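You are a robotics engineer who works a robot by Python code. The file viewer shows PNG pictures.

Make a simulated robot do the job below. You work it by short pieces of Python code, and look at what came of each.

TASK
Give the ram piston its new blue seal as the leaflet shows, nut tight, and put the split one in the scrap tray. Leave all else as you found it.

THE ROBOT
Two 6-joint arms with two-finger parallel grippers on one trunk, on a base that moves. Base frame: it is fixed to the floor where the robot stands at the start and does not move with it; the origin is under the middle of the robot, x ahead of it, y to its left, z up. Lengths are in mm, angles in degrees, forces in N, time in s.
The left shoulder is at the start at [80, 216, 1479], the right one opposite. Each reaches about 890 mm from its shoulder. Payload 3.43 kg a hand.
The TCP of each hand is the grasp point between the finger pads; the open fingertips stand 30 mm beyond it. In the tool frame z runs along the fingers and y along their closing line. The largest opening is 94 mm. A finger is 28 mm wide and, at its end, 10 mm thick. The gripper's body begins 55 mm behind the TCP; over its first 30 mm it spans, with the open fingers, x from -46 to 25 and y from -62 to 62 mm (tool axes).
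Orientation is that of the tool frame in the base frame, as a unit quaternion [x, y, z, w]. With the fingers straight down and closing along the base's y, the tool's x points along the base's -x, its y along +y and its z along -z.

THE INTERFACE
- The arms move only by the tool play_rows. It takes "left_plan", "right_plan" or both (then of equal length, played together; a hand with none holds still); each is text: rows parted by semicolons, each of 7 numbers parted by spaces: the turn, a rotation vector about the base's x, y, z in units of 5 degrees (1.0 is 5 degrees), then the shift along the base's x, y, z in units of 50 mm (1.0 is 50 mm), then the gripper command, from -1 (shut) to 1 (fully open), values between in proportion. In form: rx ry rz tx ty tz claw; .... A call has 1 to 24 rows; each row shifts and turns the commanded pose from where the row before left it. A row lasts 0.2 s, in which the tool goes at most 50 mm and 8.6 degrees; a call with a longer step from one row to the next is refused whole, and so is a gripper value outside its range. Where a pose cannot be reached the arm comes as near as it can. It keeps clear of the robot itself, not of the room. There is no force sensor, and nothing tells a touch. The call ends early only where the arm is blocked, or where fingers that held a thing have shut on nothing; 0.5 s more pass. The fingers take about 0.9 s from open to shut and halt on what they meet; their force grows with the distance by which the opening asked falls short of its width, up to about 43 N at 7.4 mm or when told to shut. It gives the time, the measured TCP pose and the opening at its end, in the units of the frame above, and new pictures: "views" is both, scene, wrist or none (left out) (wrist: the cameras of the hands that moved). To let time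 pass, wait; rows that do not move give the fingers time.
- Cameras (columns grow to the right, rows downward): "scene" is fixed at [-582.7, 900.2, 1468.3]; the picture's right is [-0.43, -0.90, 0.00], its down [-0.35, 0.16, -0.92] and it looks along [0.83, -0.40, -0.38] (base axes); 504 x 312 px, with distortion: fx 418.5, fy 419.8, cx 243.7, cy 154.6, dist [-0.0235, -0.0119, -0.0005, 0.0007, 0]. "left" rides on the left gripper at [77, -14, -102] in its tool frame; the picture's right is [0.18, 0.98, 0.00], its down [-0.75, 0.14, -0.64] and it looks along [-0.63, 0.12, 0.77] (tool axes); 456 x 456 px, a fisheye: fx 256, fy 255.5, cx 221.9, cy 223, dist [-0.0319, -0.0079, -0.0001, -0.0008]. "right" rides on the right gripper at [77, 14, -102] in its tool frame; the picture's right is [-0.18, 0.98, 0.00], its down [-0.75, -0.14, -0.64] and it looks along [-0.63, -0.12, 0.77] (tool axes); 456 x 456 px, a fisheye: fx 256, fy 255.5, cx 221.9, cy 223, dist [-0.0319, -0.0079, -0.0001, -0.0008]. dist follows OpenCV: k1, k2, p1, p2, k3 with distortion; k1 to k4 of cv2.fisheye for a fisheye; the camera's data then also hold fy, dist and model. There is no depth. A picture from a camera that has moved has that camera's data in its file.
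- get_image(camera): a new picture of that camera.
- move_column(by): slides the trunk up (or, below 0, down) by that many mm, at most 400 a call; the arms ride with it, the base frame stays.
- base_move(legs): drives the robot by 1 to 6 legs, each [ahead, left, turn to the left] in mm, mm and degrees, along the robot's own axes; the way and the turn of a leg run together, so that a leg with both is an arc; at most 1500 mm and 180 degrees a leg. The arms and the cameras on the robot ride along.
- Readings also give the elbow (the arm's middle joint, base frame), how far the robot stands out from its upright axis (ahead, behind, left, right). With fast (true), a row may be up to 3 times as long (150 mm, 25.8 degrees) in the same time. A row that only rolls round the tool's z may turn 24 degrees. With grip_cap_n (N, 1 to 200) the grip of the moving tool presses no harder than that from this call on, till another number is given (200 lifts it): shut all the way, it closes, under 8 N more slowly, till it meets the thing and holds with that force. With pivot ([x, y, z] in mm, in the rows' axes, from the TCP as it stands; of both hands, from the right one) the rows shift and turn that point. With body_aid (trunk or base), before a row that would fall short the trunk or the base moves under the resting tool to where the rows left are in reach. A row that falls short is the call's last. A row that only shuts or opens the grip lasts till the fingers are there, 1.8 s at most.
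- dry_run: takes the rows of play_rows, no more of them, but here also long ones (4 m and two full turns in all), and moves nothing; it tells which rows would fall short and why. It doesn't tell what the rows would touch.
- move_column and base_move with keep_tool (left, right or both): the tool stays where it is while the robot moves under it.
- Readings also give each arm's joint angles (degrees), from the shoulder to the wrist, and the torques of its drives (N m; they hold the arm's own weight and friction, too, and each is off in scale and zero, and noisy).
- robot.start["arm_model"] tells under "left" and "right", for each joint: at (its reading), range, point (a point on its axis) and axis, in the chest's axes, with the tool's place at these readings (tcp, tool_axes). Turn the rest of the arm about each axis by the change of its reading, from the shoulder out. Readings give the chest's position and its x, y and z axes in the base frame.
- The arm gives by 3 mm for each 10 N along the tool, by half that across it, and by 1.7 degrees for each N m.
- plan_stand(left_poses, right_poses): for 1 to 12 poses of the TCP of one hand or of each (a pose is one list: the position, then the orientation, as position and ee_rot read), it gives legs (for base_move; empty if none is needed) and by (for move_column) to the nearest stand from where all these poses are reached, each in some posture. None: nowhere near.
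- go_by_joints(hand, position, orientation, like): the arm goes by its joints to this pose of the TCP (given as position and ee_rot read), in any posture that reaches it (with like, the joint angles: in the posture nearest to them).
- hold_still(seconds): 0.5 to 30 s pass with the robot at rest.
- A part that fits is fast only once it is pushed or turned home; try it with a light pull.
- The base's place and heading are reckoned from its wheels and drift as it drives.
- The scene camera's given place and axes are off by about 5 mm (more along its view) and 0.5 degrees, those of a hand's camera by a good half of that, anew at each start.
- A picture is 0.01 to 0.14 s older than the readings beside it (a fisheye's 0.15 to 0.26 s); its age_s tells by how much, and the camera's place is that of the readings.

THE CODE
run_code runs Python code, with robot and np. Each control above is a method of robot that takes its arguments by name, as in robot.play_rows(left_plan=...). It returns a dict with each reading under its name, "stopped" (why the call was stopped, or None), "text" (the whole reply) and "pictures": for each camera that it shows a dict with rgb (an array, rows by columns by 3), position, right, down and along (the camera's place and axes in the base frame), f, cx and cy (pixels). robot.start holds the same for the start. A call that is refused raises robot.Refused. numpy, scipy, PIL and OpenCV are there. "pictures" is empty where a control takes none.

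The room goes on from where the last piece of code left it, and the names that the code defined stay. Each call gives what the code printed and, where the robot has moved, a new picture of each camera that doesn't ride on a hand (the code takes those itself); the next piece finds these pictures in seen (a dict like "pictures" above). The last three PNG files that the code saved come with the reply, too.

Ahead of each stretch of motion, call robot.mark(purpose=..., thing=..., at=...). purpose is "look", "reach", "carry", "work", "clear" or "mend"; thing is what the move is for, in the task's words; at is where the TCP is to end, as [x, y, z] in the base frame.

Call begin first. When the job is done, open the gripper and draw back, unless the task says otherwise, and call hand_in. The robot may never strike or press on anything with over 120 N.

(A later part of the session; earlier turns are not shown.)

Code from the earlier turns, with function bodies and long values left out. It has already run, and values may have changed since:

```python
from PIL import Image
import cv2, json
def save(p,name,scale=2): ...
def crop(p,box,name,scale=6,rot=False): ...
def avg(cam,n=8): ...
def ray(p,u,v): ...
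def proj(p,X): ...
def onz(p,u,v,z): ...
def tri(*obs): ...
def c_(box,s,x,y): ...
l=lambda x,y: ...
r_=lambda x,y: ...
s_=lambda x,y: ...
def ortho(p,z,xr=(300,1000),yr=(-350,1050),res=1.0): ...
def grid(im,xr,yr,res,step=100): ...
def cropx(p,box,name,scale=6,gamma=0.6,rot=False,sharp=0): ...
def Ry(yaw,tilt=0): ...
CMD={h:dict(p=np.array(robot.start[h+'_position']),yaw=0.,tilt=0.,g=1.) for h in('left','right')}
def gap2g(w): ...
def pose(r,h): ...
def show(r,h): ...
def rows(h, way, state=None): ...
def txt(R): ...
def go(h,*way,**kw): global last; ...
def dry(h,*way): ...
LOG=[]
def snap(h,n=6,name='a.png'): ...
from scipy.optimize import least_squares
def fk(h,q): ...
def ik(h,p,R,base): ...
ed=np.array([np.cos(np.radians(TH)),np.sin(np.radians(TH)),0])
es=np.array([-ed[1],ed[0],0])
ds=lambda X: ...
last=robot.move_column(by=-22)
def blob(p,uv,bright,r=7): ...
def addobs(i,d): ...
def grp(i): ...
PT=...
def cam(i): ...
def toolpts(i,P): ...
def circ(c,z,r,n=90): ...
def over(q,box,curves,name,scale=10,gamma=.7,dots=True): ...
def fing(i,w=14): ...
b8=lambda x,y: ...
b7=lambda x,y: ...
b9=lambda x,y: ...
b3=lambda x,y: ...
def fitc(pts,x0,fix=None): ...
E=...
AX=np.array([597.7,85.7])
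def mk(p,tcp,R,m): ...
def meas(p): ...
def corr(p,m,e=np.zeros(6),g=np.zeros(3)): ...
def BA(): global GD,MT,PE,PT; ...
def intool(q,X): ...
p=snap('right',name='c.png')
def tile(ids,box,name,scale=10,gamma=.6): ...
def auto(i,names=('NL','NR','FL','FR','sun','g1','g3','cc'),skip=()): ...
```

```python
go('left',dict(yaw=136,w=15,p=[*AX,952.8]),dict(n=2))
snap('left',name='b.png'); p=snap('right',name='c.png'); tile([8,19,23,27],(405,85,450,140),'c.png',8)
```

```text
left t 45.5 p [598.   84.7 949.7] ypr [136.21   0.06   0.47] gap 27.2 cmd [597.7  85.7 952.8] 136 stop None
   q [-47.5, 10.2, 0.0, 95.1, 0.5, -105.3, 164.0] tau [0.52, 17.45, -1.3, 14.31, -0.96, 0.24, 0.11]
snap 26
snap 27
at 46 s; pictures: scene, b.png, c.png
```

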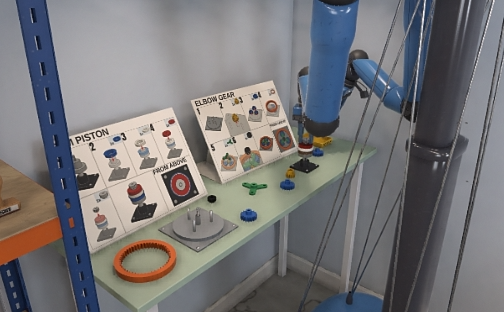

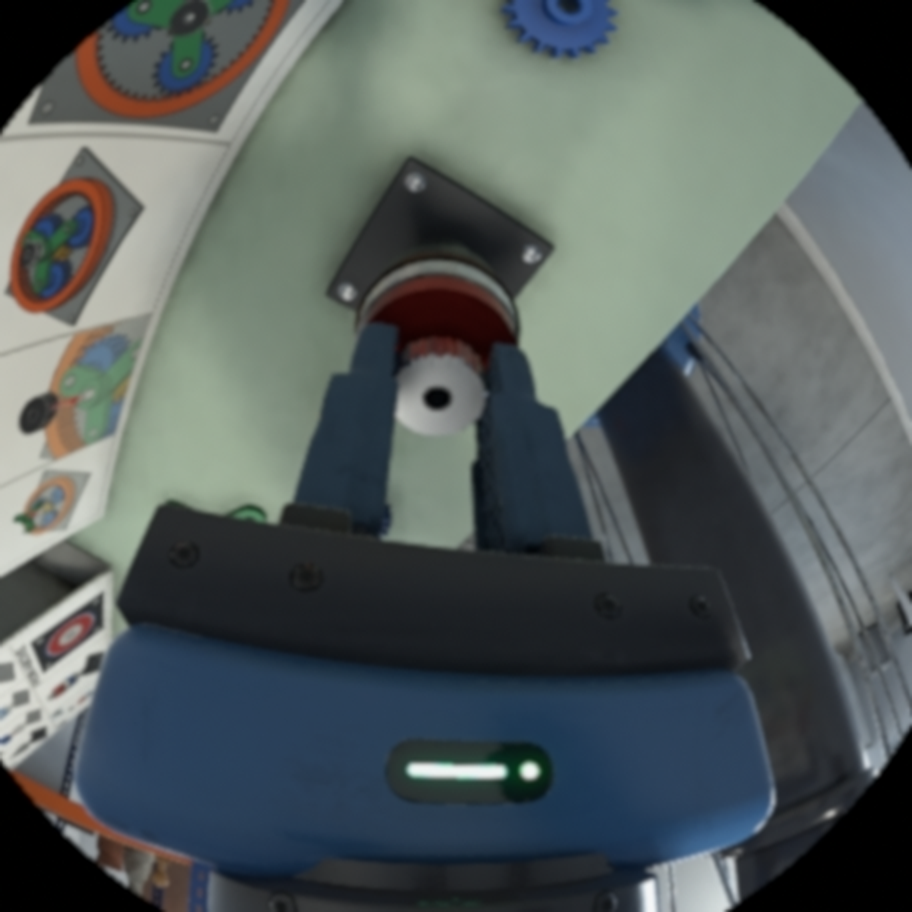

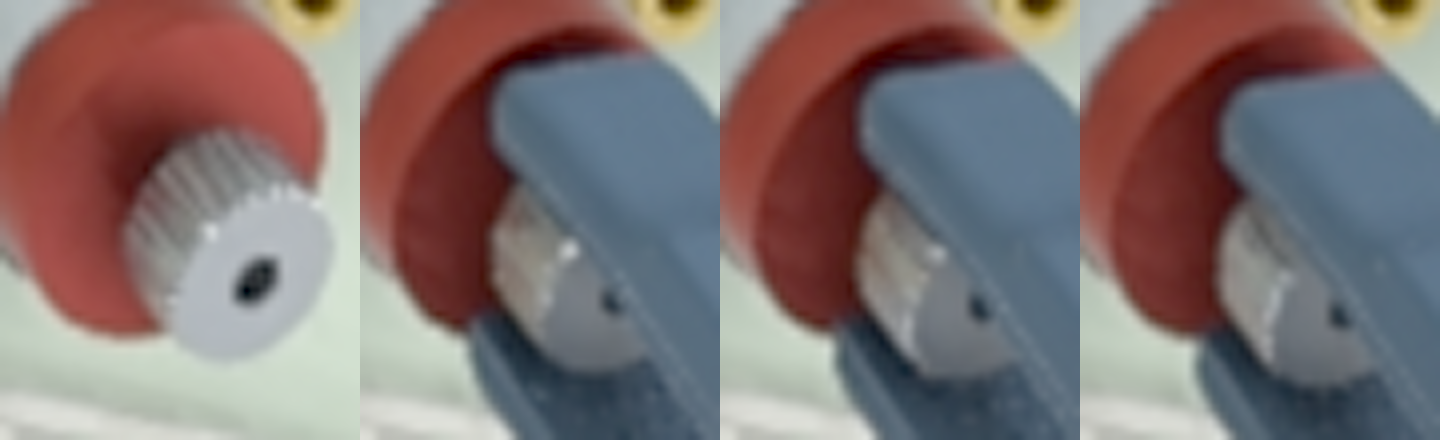

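```python
turned=978; zg=950.0
def unstroke():
    global turned,zg
    go('left',dict(p=[*AX,zg],g=gap2g(30),n=1),dict(g=gap2g(42),n=1),dict(yaw=-190,w=22))
    r=go('left',dict(g=-1,n=1),dict(yaw=-160,w=15,p=[*AX,zg+1]),dict(yaw=136,w=19,p=[*AX,zg+4.3]),dict(n=2))
    turned+=326; zg+=1.13
    return r['left_position'][2]>CMD['left']['p'][2]-1.6 or r['left_joint torques'][3]<12.3
print(unstroke(),turned)
snap('left',name='b.png'); p=snap('right',name='c.png'); tile([8,23,27,len(LOG)-1],(405,85,450,140),'c.png',8)
```

```text
left t 49.6 p [597.   85.3 948.3] ypr [169.79  -0.07   0.47] gap 42.4 cmd [597.7  85.7 950. ] -190 stop None
   q [-47.5, 10.1, 0.0, 95.1, 0.5, -105.1, -162.3] tau [-0.19, 13.84, -1.71, 11.34, 0.01, -0.02, 0.18]
left t 54.5 p [597.5  85.2 950.3] ypr [136.2   -0.25   0.6 ] gap 26.8 cmd [597.7  85.7 954.3] 136 stop None
   q [-47.5, 10.3, 0.0, 95.1, 0.6, -105.7, 163.9] tau [0.82, 16.72, -1.2, 13.83, -0.95, -0.15, 0.09]
False 1304
snap 28
snap 29
at 55 s; pictures: scene, b.png, c.png
```

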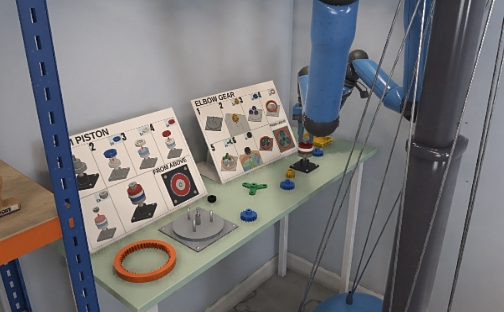

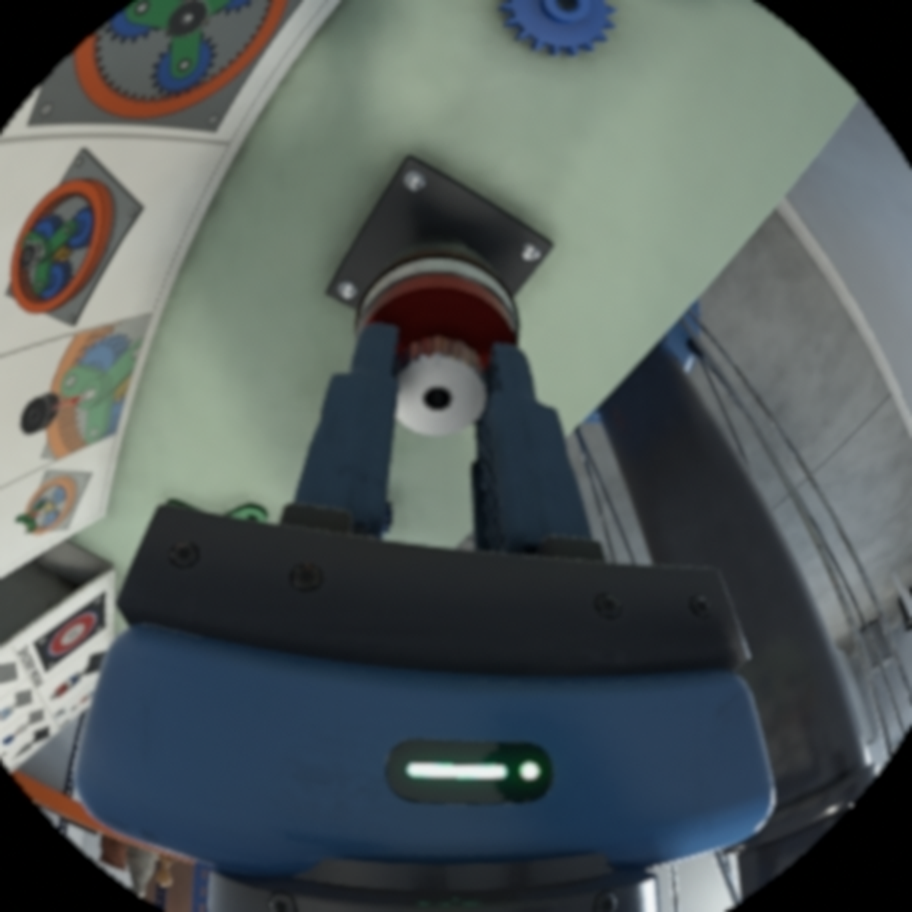

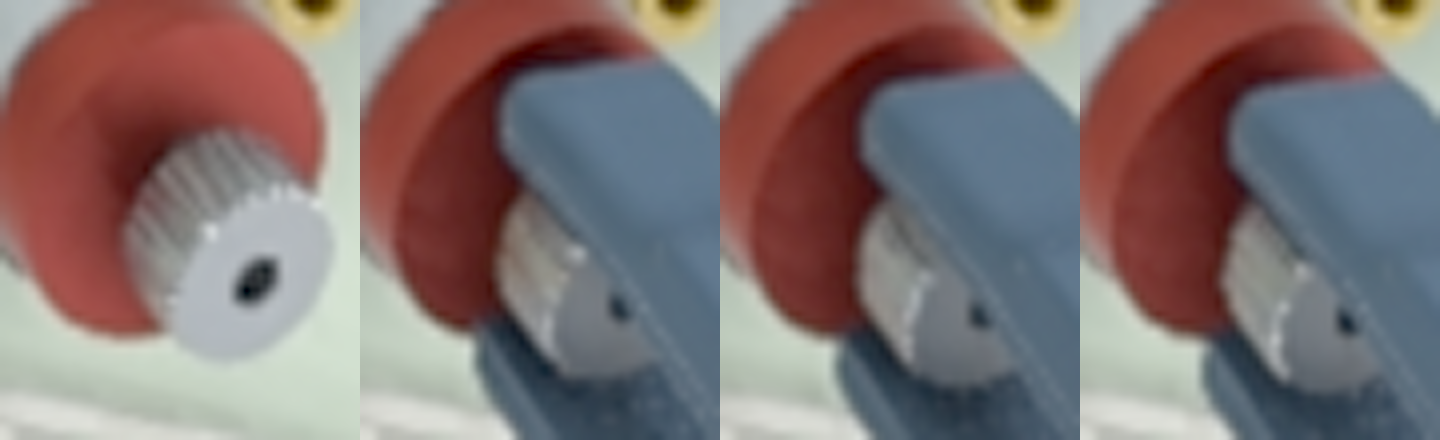

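```python
print(unstroke(),turned)
snap('left',name='b.png'); p=snap('right',name='c.png'); tile([8,27,29,len(LOG)-1],(405,85,450,145),'c.png',8)
```

```text
left t 58.5 p [597.9  87.  950.8] ypr [170.02  -0.33   0.14] gap 42.1 cmd [597.7  85.7 951.1] -190 stop None
   q [-47.6, 10.2, 0.0, 95.2, 0.2, -105.6, -162.2] tau [-0.46, 14.56, -1.59, 10.64, -0.1, -0.03, 0.21]
left t 63.3 p [598.6  85.2 955. ] ypr [136.31  -0.23   0.34] gap 26.6 cmd [597.7  85.7 955.4] 136 stop None
   q [-47.6, 10.6, 0.0, 95.5, 0.2, -106.5, 164.2] tau [-0.12, 14.56, -1.25, 10.75, -0.11, -0.1, 0.14]
True 1630
snap 30
snap 31
at 63 s; pictures: scene, b.png, c.png
```

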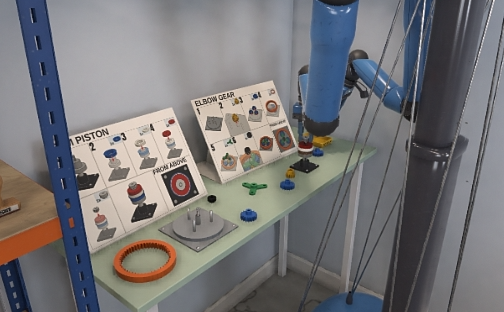

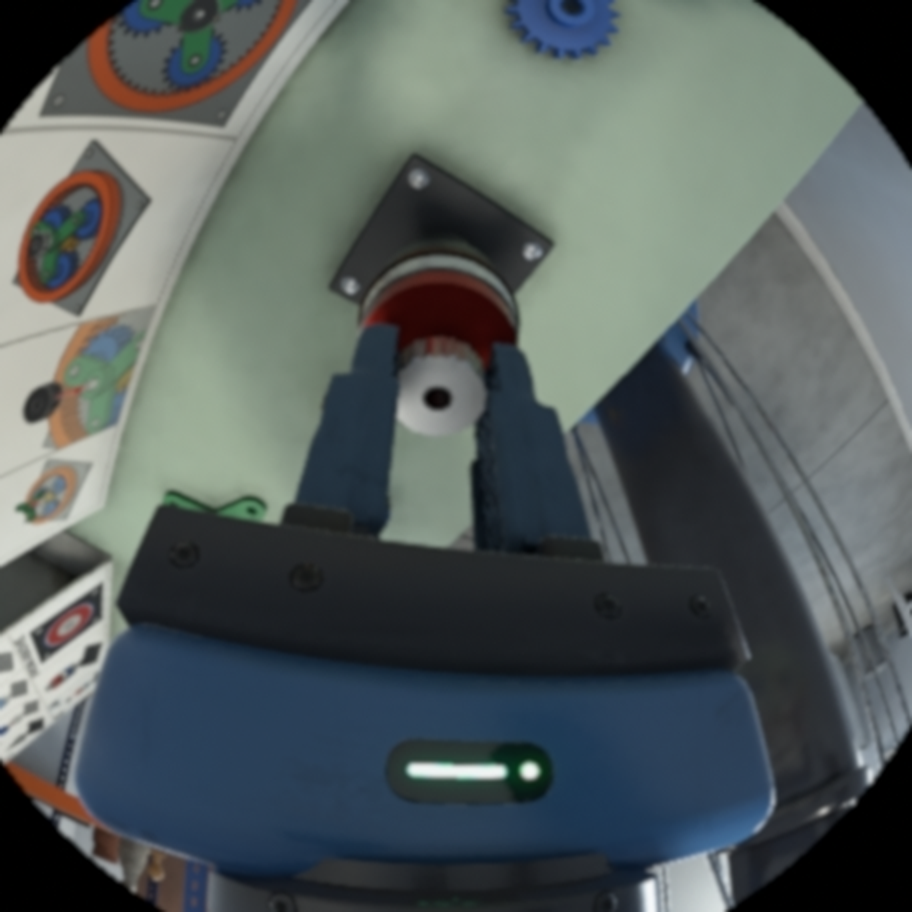

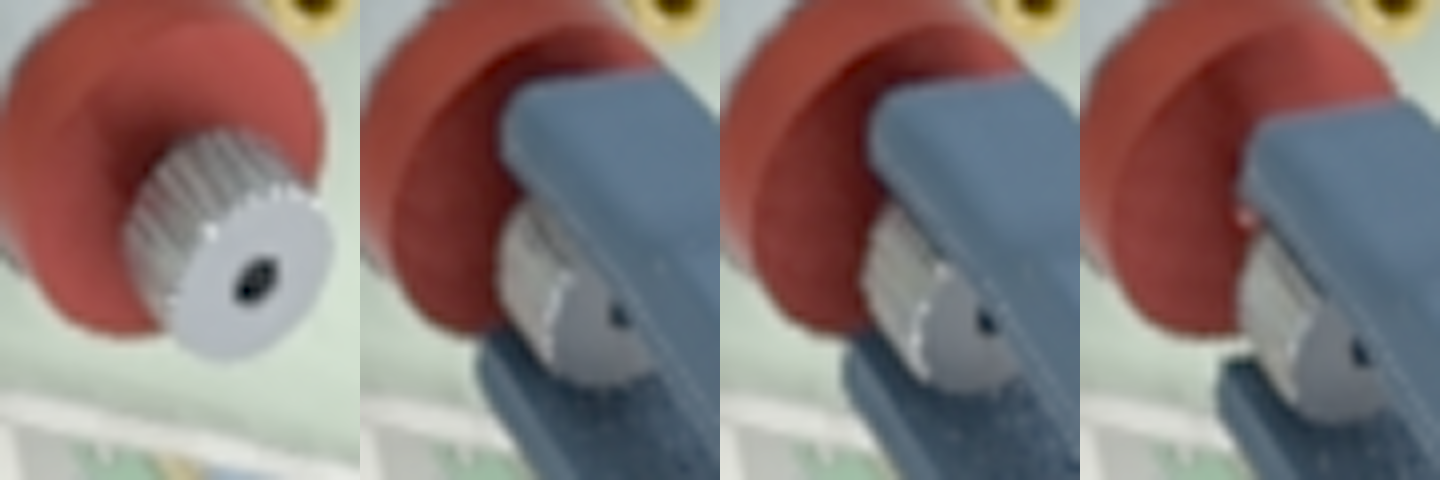

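```python
def go2(lw,rw,**kw):
    global last
    RL,cl=rows('left',lw); RR,cr=rows('right',rw); n=max(len(RL),len(RR))
    RL+=[[0]*6+[cl['g']]]*(n-len(RL)); RR+=[[0]*6+[cr['g']]]*(n-len(RR))
    for i in range(0,n,24):
        last=robot.play_rows(left_plan=txt(RL[i:i+24]),right_plan=txt(RR[i:i+24]),**kw)
        if last['stopped']: print('STOPPED',last['text']); break
    CMD['left']=cl;CMD['right']=cr; show(last,'left');show(last,'right'); return last
DS=lambda d,s,z:d*ed+s*es+np.array([0,0,z])
YW=108.
lw=[dict(p=[*AX,975],n=3),dict(p=[515,290,975],v=35)]
rw=[dict(n=3),dict(p=[645,-50,985],yaw=70,tilt=6,n=6),dict(p=[*AX,970],yaw=YW,tilt=0,g=gap2g(74),n=6),dict(n=2)]
dry('left',*lw); 
base=(227.5,50.8,19.8,1457)
for p_,y,t in [([645,-50,985],70,6),([*AX,970],YW,0),(DS(520,-262,900),YW,0),(DS(550,-215,965),YW,0),([890,0,852],YW,0)]: print(ik('right',p_,Ry(y,t),base))
print(ik('left',[515,290,975],Ry(136),base))
robot.mark(purpose='carry',thing='nut, held aside; right hand to the red disc',at=[515,290,975])
go2(lw,rw)
snap('left',name='a.png'); snap('right',name='b.png')
```

```text
every row is in reach
(array([   8.,  -12.,   -0.,  126.,    5., -110.,  -56.]), np.float64(0.0))
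(array([ -24.,   -6.,   -0.,  118.,   -0., -112.,  -64.]), np.float64(0.0))
(array([ -5., -21.,   0., 117.,  -0., -97., -83.]), np.float64(0.0))
(array([ -15.,  -14.,   -0.,  124.,   -0., -110.,  -73.]), np.float64(0.0))
(array([  6.,  34.,   0.,  41.,  -0., -75., -94.]), np.float64(0.0))
(array([ -18.,   -9.,   -0.,  122.,    0., -112.,  134.]), np.float64(0.0))
left t 67.3 p [514.1 290.9 972.9] ypr [136.2   -0.34   0.38] gap 26.6 cmd [515. 290. 975.] 136 stop None
   q [-17.9, -9.2, 0.0, 121.2, -0.1, -112.3, 134.2] tau [-0.26, 7.09, -1.57, 10.76, -0.13, -0.12, 0.15]
right t 67.3 p [597.5  83.4 970.2] ypr [107.66  -0.16  -0.02] gap 74.3 cmd [597.7  85.7 970. ] 108.0 stop None
   q [-23.6, -6.4, 0.0, 117.9, 0.0, -111.5, -64.3] tau [-0.22, 6.1, 0.19, 6.38, -0.05, 0.23, 0.3]
snap 32
snap 33
at 67 s; pictures: scene, a.png, b.png
```

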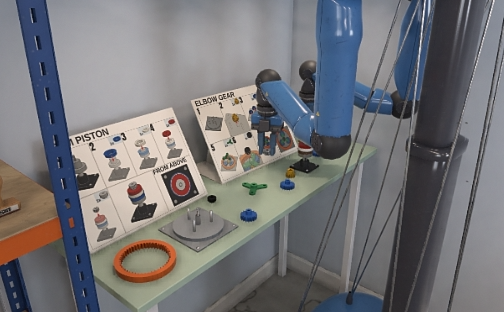

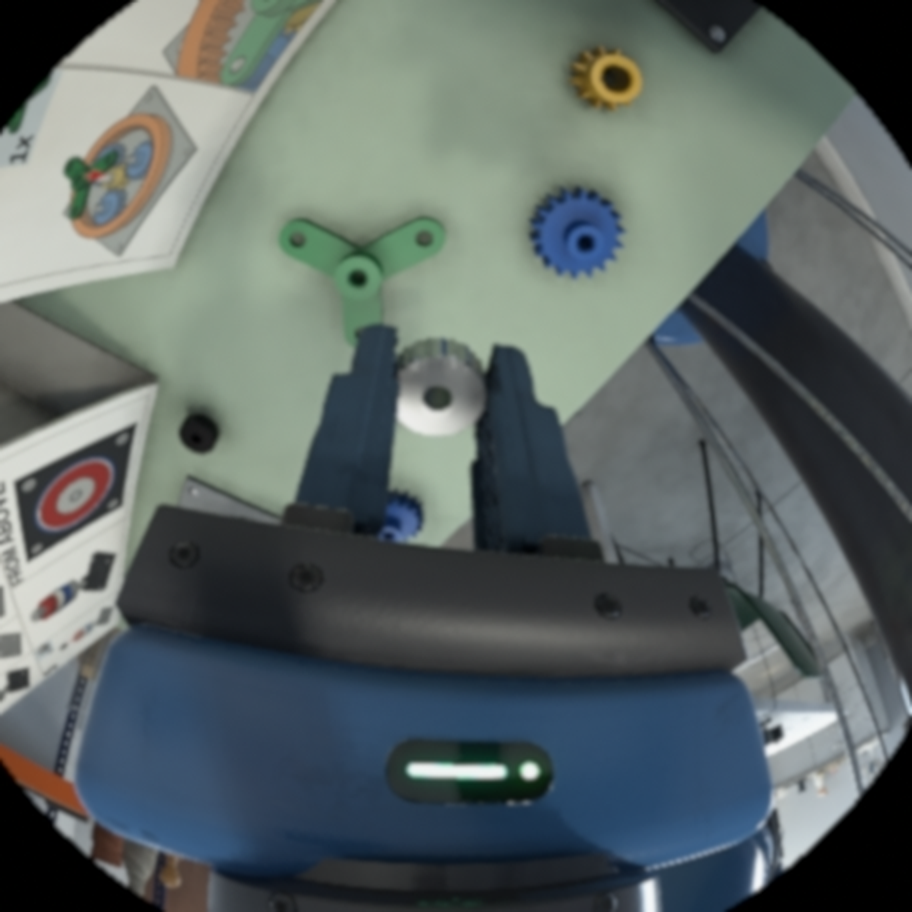

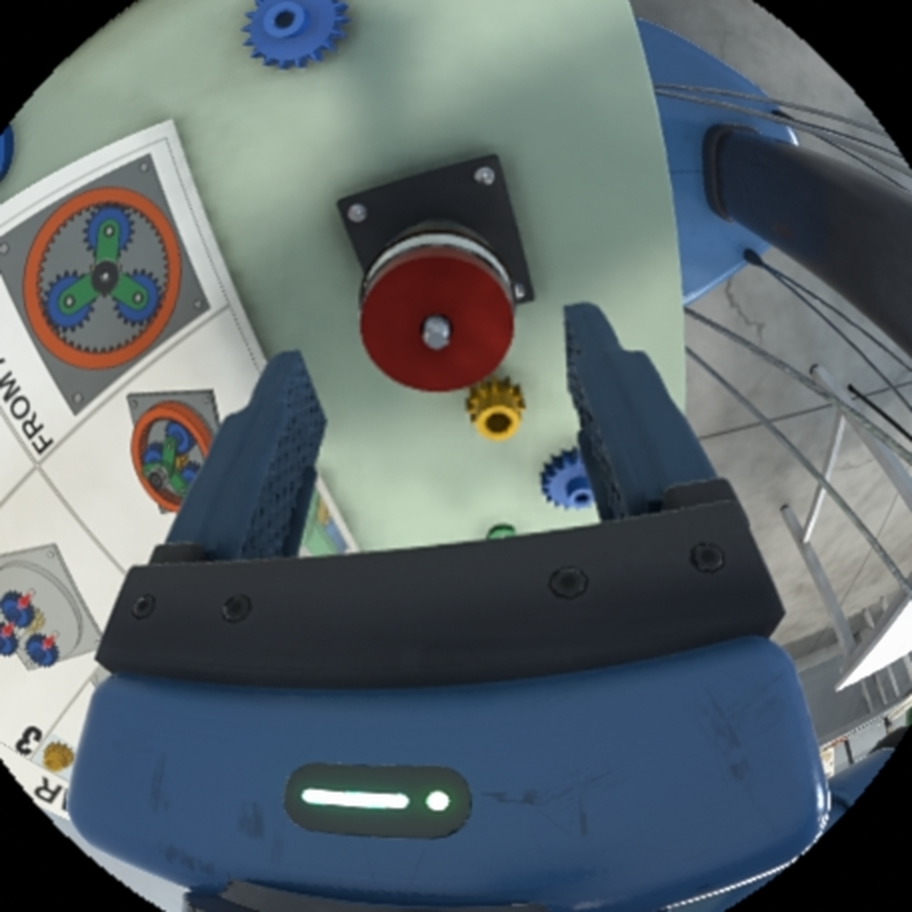

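```python
addobs(32,dict(NL=(717,34),sun=(616,78),g1=(585,242),cc=(357,278)))
addobs(33,dict(FR=(357,213),NR=(484,175),g3=(285,19),sun=(498,422),g1=(582,498)))
addobs(30,dict(FR=(418,177),NR=(532,251),FL=(350,285)))
BA()
AX=(PT['nut'][:2]*2+np.mean([PT[k] for k in('NL','NR','FL','FR')],0)[:2])/3; print(AX)
for k,v in E.items(): print(k,fitc(v,[597,85,915 if 'nut' in k else 900,14 if 'nut' in k else 27],{0:AX[0],1:AX[1]}))
cropx(LOG[33],(160,70,280,205),'a.png',9,0.6)
over(cam(8),(340,15,456,140),[circ(AX,z,r) for z,r in[(913,26),(903,26),(903,28),(893,28),(883,28),(871,28)]],'b.png',9)
cropx(LOG[8],(125,80,300,270),'c.png',7,0.7)
```

```text
30 rms 0.18 [ 0.32 -0.18  0.08  0.   -0.02 -0.02] [598.3  85.4 955.1]
32 rms 0.21 [ 0.02 -0.38 -0.55  0.03  0.01 -0.02] [514.3 290.6 972.2]
33 rms 0.20 [-0.31  1.42  0.51  0.01  0.   -0.01] [597.   84.7 969.9]
[ 0.1 -0.2][ 0.  -0.5][-0.6 -0.6][-0.1  0.5][-0.3  0.4][ 0.1 -0.2][-0.1 -0.2][-0.2  0.5][-0.2 -0.6][0.4 0.4]delta 0.9278733622875281
left [ 4.82  0.11  0.17 -0.18 -0.24 -0.25] [0.38 0.3  0.45 0.07 0.08 0.1 ]
right [-2.41  2.17  4.01  0.06  0.12 -0.27] [0.46 0.39 0.51 0.1  0.12 0.09]
FL [613.1 127.2 827.8] [0.3 0.3 0.7]
FR [638.7  70.  826.8] [0.3 0.3 0.6]
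NL [555.7 101.8 827. ] [0.3 0.3 0.6]
NR [580.7  44.8 826.9] [0.3 0.3 0.6]
cc [527.6 330.4 834.3] [0.5 0.6 0.8]
g1 [487.9 225.5 844.2] [0.4 0.4 0.7]
g3 [676.3 -27.2 843.8] [0.4 0.3 0.6]
nut [597.5  85.5 928.7] [0.3 0.3 0.5]
sun [553.8 173.2 844. ] [0.3 0.3 0.6]
plate centre [597.1  85.9 827.1]
[597.36831936  85.62639356]
nut_top (array([597.4,  85.6, 928.3,  14.3]), np.float64(0.51))
nut_bot (array([597.4,  85.6, 918.7,  15. ]), np.float64(0.11))
red_top (array([597.4,  85.6, 912.6,  25.8]), np.float64(0.31))
red_bot (array([597.4,  85.6, 902.9,  26.2]), np.float64(0.28))
white_bot (array([597.4,  85.6, 892.3,  27.8]), np.float64(0.27))
seal_bot (array([597.4,  85.6, 883.2,  28.3]), np.float64(0.11))
flange_bot (array([597.4,  85.6, 870. ,  27.4]), np.float64(0.13))
at 67 s; pictures: a.png, b.png, c.png
```

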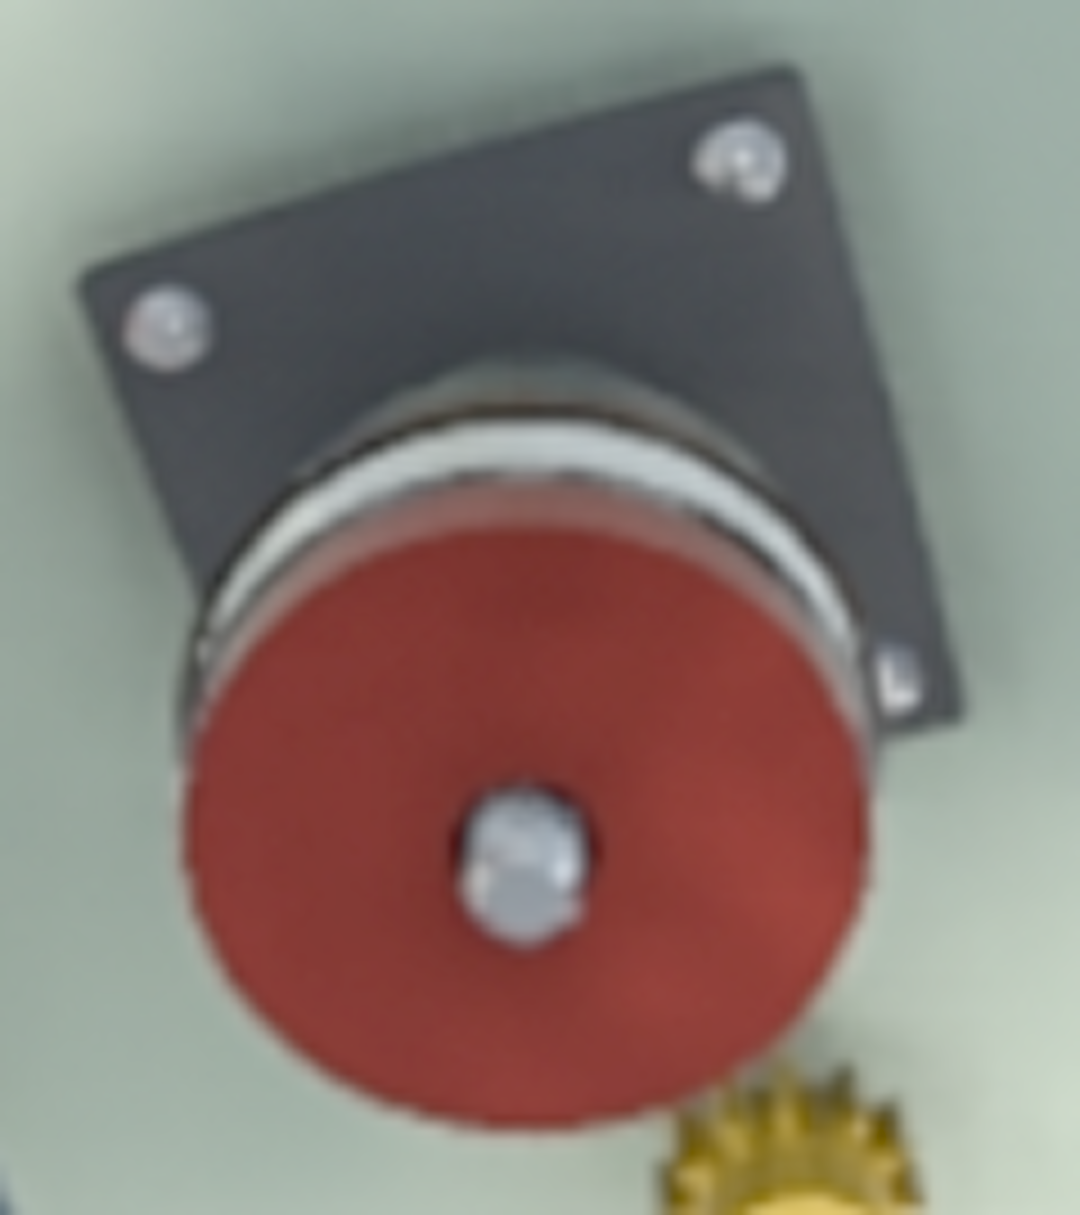

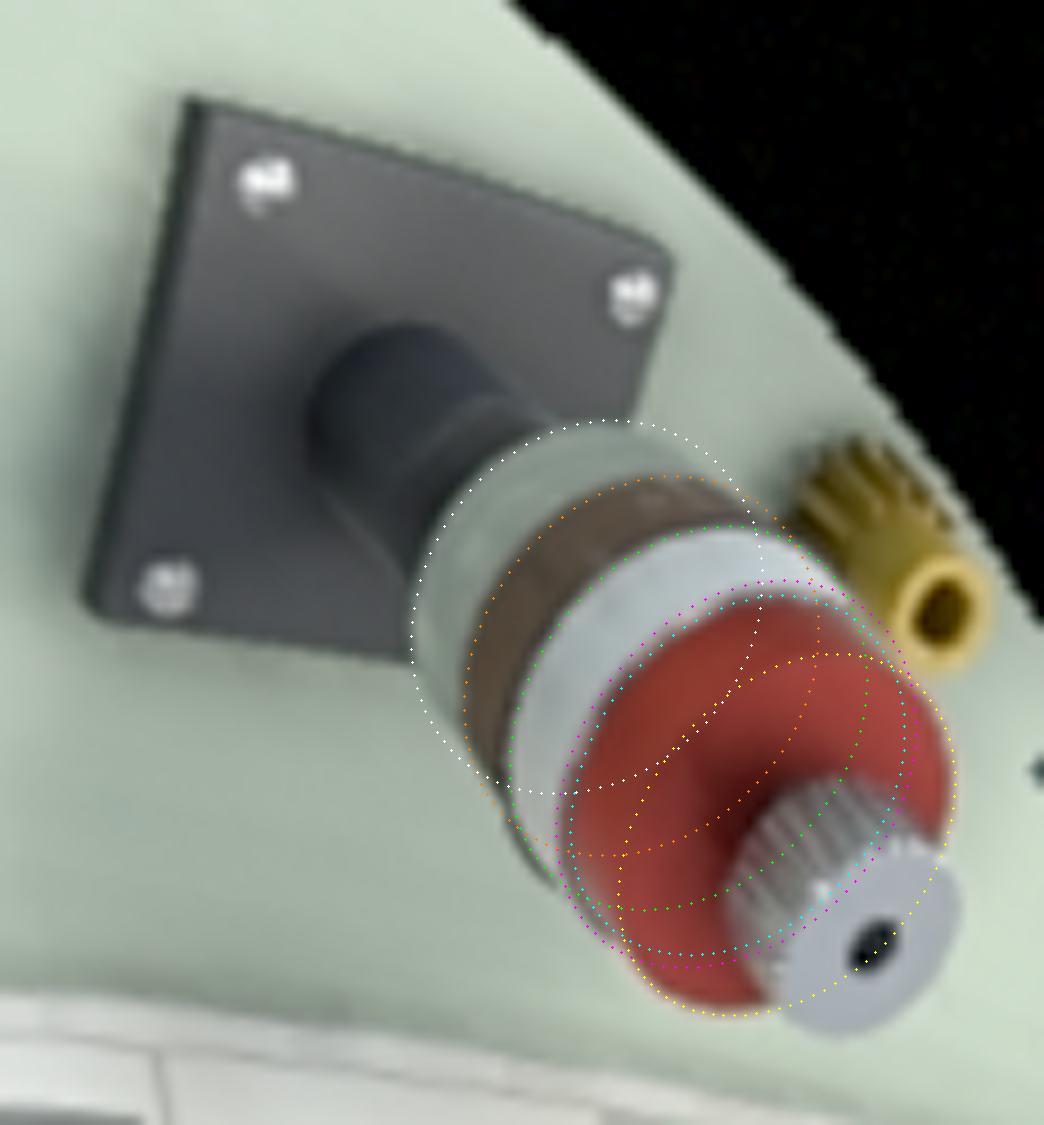

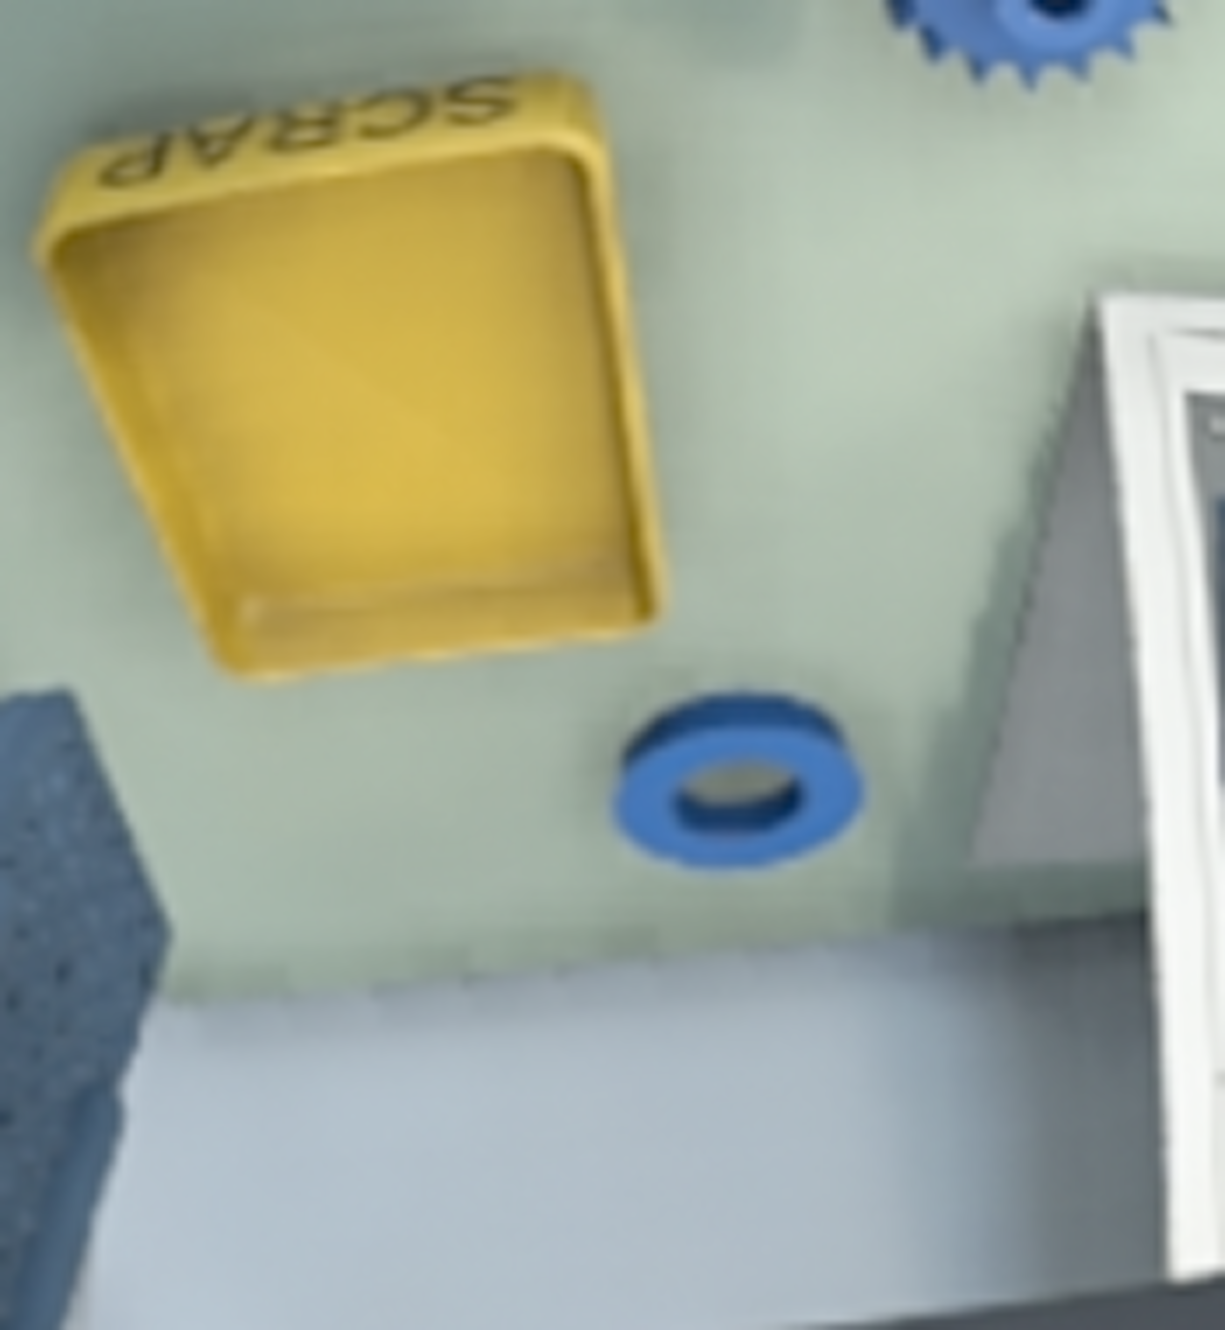

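```python
h2=lambda i,x,y:(cam(i),(x+.5)/2-.5,(y+.5)/2-.5)
print('table corner',tri(h2(1,321,399),h2(3,161,139),h2(6,165,139),h2(2,72,478)))
C=np.mean([PT[k] for k in('NL','NR','FL','FR')],0)
a33=lambda x,y:(cam(33),)+c_((160,70),9,x,y)
a8=lambda x,y:(cam(8),)+c_((340,15),9,x,y)
a3=lambda x,y:(cam(3),)+c_((330,75),10,x,y)
X,_=tri(a33(800,60),a8(208,106),a3(220,124)); print('plate top corner',X,_)
for o in (a8(184,91),a3(195,99)):
    O,d=ray(*o); t=np.dot(X[:2]-O[:2],d[:2])/np.dot(d[:2],d[:2]); print('plate bottom',O+t*d)
O,d=ray(*a33(524,897)); t=np.dot(AX-O[:2],d[:2])/np.dot(d[:2],d[:2]); print('stud top',O+t*d)
e33=lambda x,y:(33,)+c_((160,70),9,x,y)
print('red top',fitc([e33(530,525),e33(183,820),e33(871,820),e33(530,1133),e33(300,1055),e33(760,1052)],[597,85,913,26],{2:912.8}))
print('leaflet corner',tri(h2(33,173,121),h2(8,563,244),h2(7,627,404),h2(2,364,458)))
# table front edge: points from several views, find z where they fall on one line
def edge(i,a,b):
    g=LOG[i]['rgb'].astype(np.float32); g=g[...,1]; n=200; P=np.linspace((np.array(a)+.5)/2-.5,(np.array(b)+.5)/2-.5,n).astype(np.float32)
    v=cv2.remap(cv2.GaussianBlur(g,(0,0),.7),P[:,:1],P[:,1:],cv2.INTER_CUBIC).ravel(); from scipy.ndimage import gaussian_filter1d as gf
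    k=np.argmax(np.abs(gf(v,8,order=1))); return (i,)+tuple(P[k])
ep=[edge(7,(165,130),(185,128)),edge(7,(215,300),(235,296)),edge(9,(620,380),(624,400)),edge(9,(800,325),(804,345)),edge(33,(670,270),(694,268)),edge(33,(650,150),(675,148)),edge(32,(600,375),(614,390)),edge(32,(700,265),(714,280)),edge(30,(620,370),(634,384)),edge(3,(600,52),(600,30)),edge(1,(660,200),(652,184))]
for z in (815,819,823): print(z,[ds(onz(cam(i),u,v,z))[:2].tolist() for i,u,v in ep])
```

```text
table corner (array([ 628. , -290.2,  821.2]), [2.3, 1.2, 1.5, 4.9])
plate top corner [577.1  32.6 827.3] [0.1, 0.4, 0.4]
plate bottom [577.07938844  32.599227   820.87607624]
plate bottom [577.42871351  32.46073524 821.02101326]
stud top [597.28702499  85.61893201 921.22529362]
red top (array([597.2,  85.8, 912.8,  25.8]), np.float64(0.06))
leaflet corner (array([740.1,  19. , 821.8]), [1.0, 0.5, 1.5, 1.7])
815 [[453.6, -66.8], [454.6, -174.4], [455.3, -235.4], [455.7, -373.7], [455.4, -118.4], [454.9, -188.3], [455.0, 73.1], [454.9, -21.8], [454.6, -164.7], [451.8, -269.8], [450.6, -237.2]]
819 [[455.8, -67.1], [456.7, -173.0], [458.5, -234.8], [458.8, -371.0], [457.0, -120.2], [456.5, -189.0], [457.7, 71.8], [457.6, -21.6], [457.5, -165.9], [450.7, -271.1], [449.1, -238.2]]
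823 [[457.9, -67.4], [458.9, -171.6], [461.6, -234.2], [462.0, -368.2], [458.6, -122.1], [458.1, -189.8], [460.5, 70.5], [460.4, -21.5], [460.3, -167.0], [449.6, -272.4], [447.6, -239.3]]
at 67 s; pictures: none, as the robot has not moved
```

```python
AX=np.array([597.3,85.7]); AXL=np.array([597.7,85.7]); ZT=820.5
CMD['right']['p']=np.array([597.1,84.6,970.])
robot.mark(purpose='reach',thing='red disc of the piston',at=[*AX,935])
go('right',dict(p=[*AX,942],g=gap2g(66),n=2),dict(p=[*AX,934.8],g=gap2g(60),n=2),dict(g=-1,n=1))
p=snap('right',name='a.png'); auto(len(LOG)-1)
cropx(p,(150,80,290,240),'b.png',7,0.6)
```

```text
right t 69.1 p [597.   85.3 934.1] ypr [107.73   0.04   0.25] gap 50.2 cmd [597.3  85.7 934.8] 108.0 stop None
   q [-23.8, -7.4, 0.0, 112.4, 0.1, -105.2, -64.1] tau [-0.49, 6.68, 0.16, 6.74, -0.06, 0.14, 0.3]
snap 34
34 ['sun'] res [-0.1  0.1] T [597.1  86.3 934.4] e [ 0.31  1.94  0.59  0.05 -0.   -0.02]
at 69 s; pictures: scene, a.png, b.png
```

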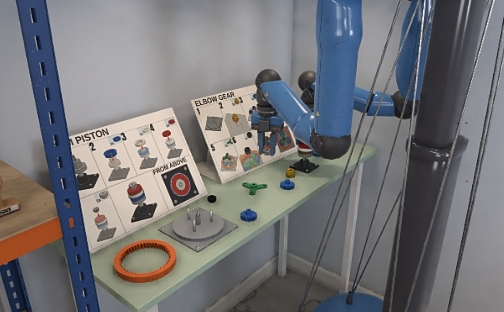

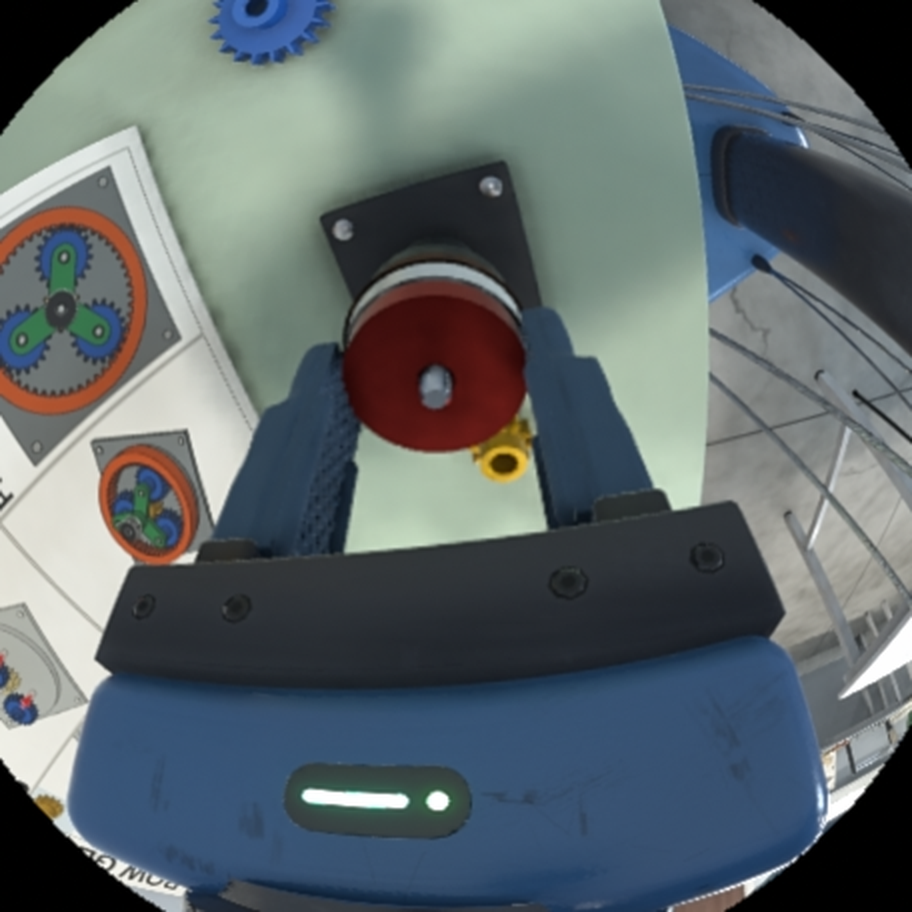

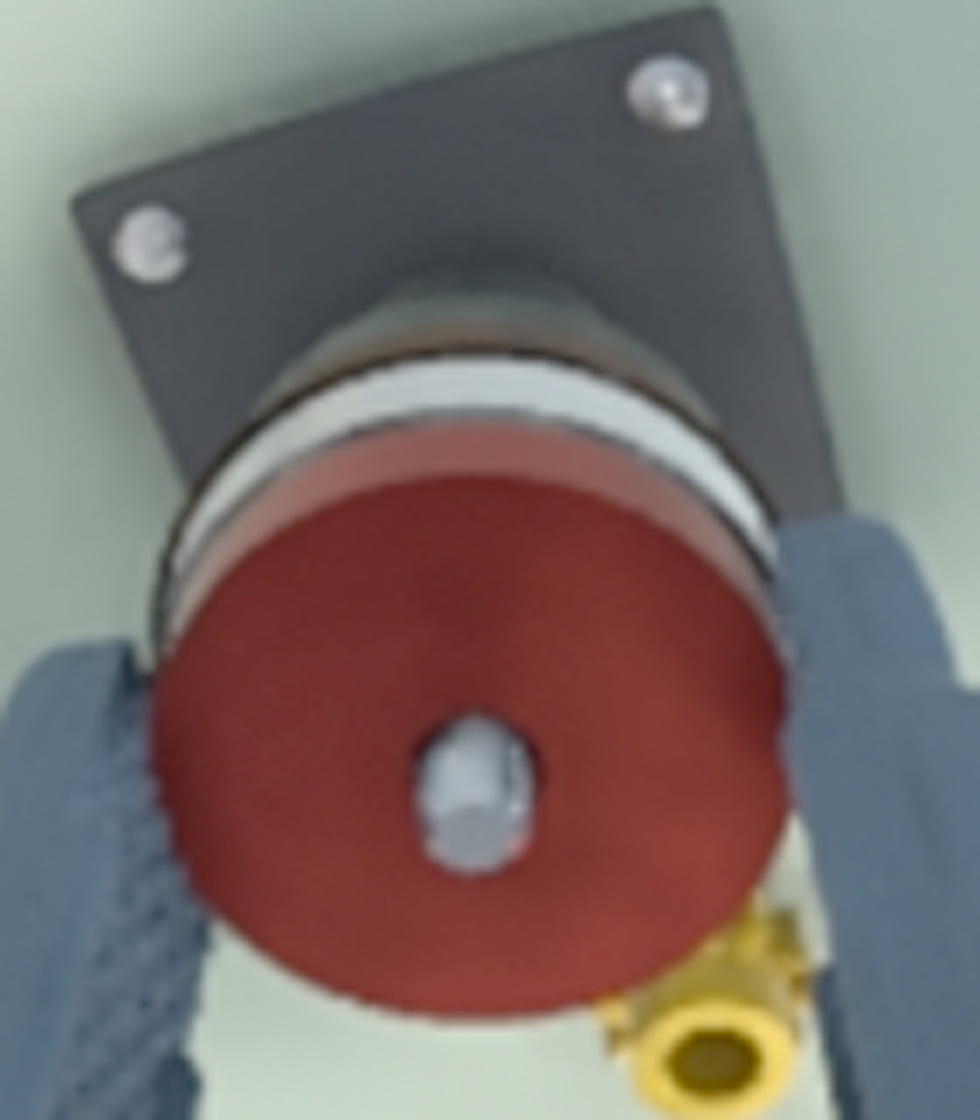

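```python
SB=DS(528,-342,0)[:2]; SA=DS(520,-266,0)[:2]; print(SA,SB)
way=[dict(p=[*AX,945],n=2),dict(p=[*AX,964],n=2),dict(p=DS(562,-230,960),v=30),dict(p=[*SB,880],v=35),dict(p=[*SB,858],n=2),dict(p=[*SB,852.0],n=2),dict(n=2)]
dry('right',*way)
robot.mark(purpose='carry',thing='red disc of the piston',at=[*SB,852])
go('right',*way)
p=snap('right',name='a.png')
tile([34,35],(150,80,290,240),'b.png',6)
```

```text
[583.06265713 -34.55340597] [ 620.9359889  -100.92818085]
every row is in reach
right t 72.8 p [ 621.  -100.7  851.4] ypr [107.73   0.04   0.25] gap 50.2 cmd [ 620.9 -100.9  852. ] 108.0 stop None
   q [14.2, -16.9, 0.0, 105.9, -0.1, -89.1, -102.0] tau [-0.65, 2.89, 0.11, 7.12, -0.11, 0.11, 0.3]
snap 35
at 73 s; pictures: scene, a.png, b.png
```

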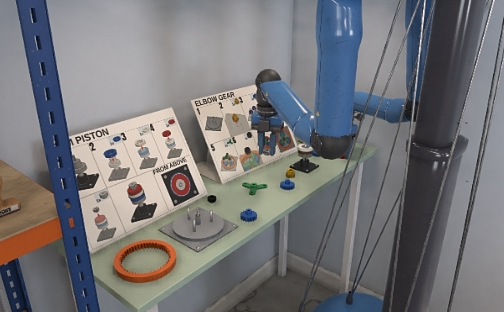

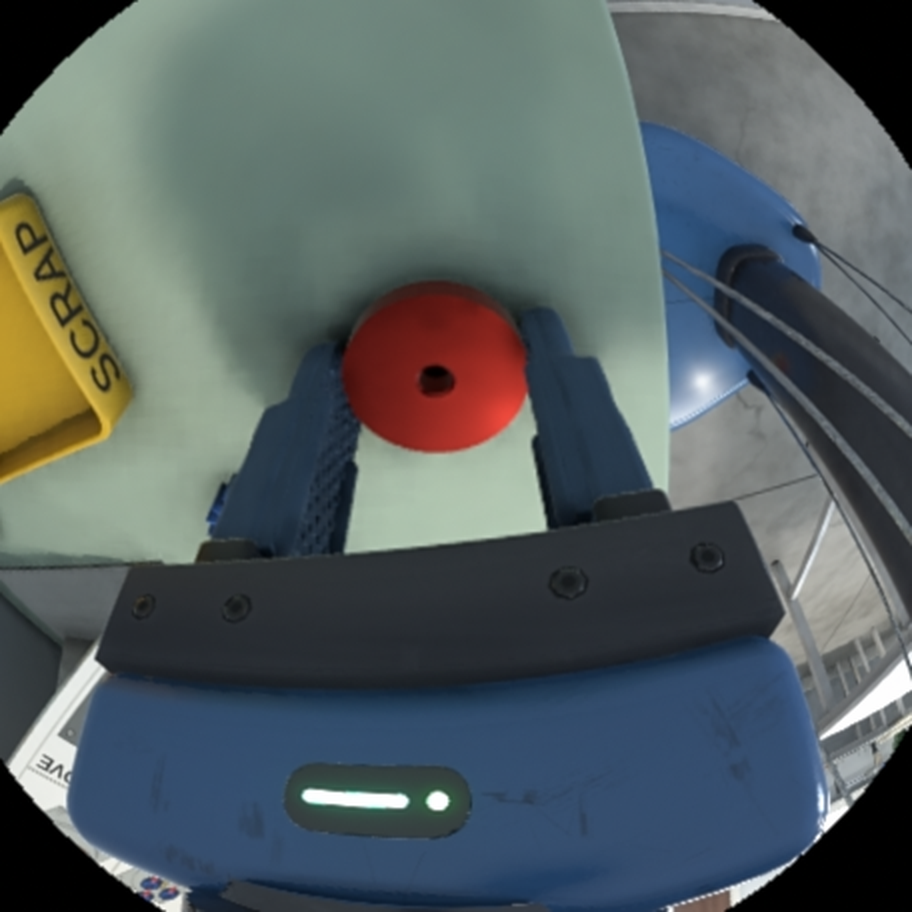

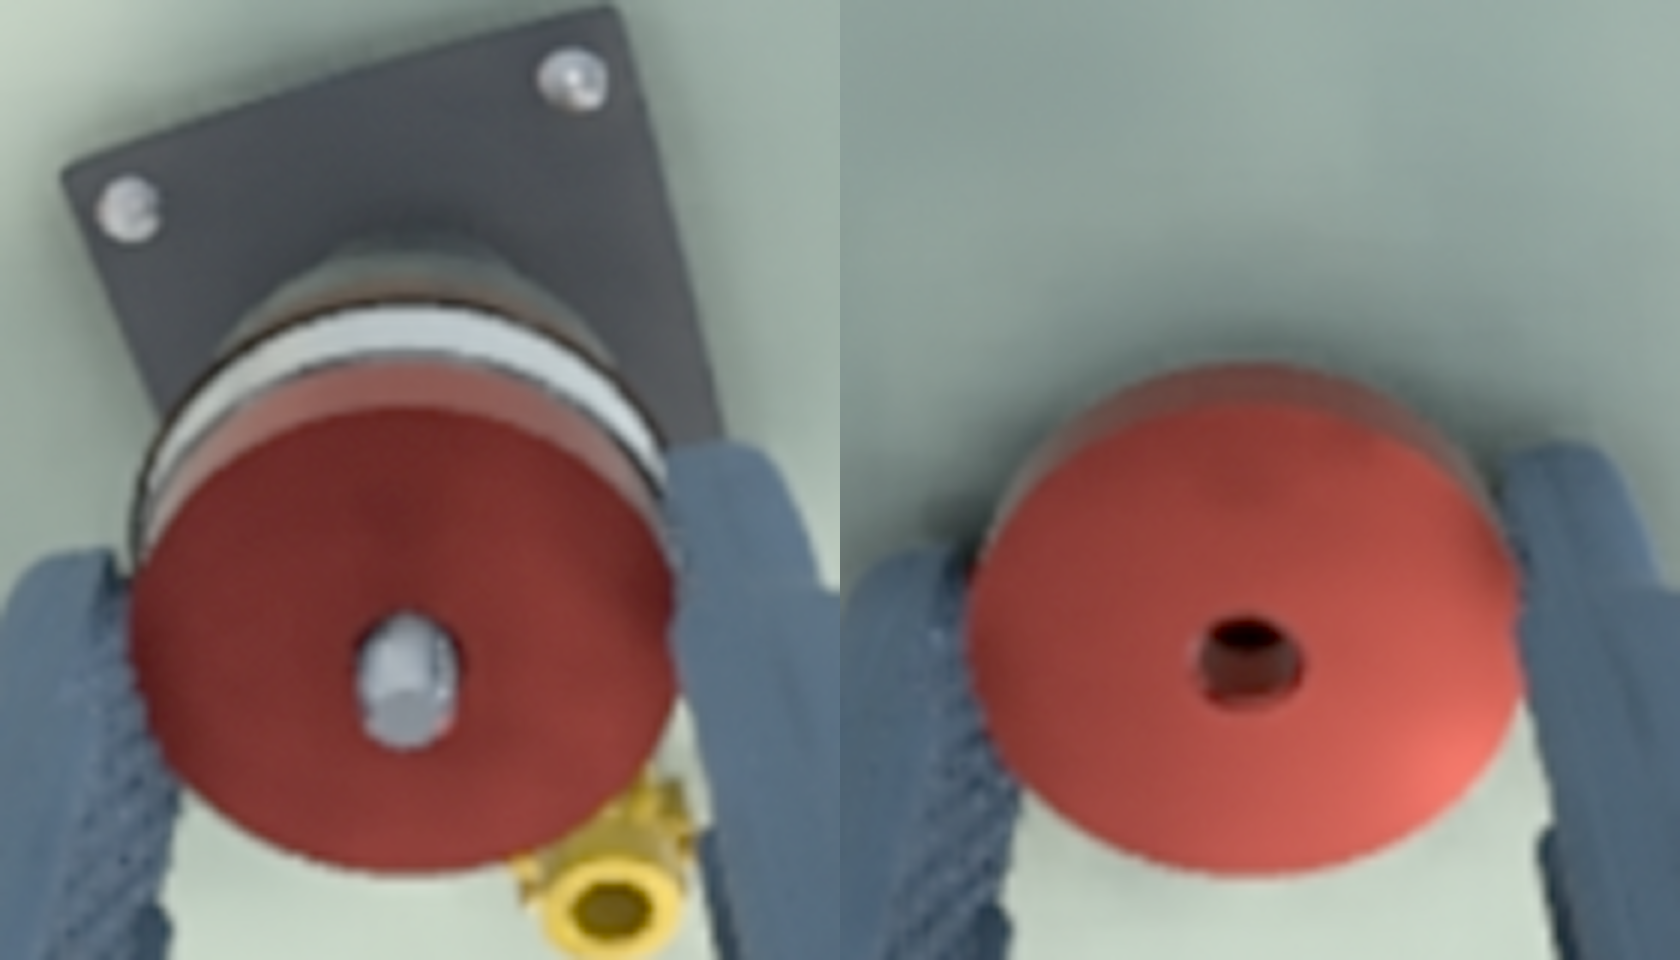

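```python
robot.mark(purpose='clear',thing='red disc of the piston',at=[*SB,880])
go('right',dict(g=gap2g(64),n=1))
robot.mark(purpose='reach',thing='white ring of the piston',at=[*AX,925])
go('right',dict(p=[*SB,880],g=gap2g(70),n=2),dict(p=DS(565,-225,952),v=35,g=gap2g(72)),dict(p=[*AX,952],n=3),dict(p=[*AX,940],n=1),dict(n=2))
p=snap('right',name='a.png'); cropx(p,(150,70,290,230),'b.png',7,0.8)
```

```text
right t 73.6 p [ 621.1 -100.7  851.2] ypr [107.73   0.04   0.25] gap 64.4 cmd [ 620.9 -100.9  852. ] 108.0 stop None
   q [14.2, -16.9, 0.0, 105.8, -0.1, -89.1, -102.0] tau [-0.63, 2.74, 0.08, 6.7, -0.07, 0.21, 0.32]
right t 76.3 p [597.5  85.8 939.3] ypr [107.73   0.04   0.25] gap 70.5 cmd [597.3  85.7 940. ] 108.0 stop None
   q [-24.0, -7.3, 0.0, 113.3, 0.0, -106.1, -63.8] tau [-0.04, 5.65, 0.14, 6.85, -0.02, 0.23, 0.26]
snap 36
at 76 s; pictures: scene, a.png, b.png
```

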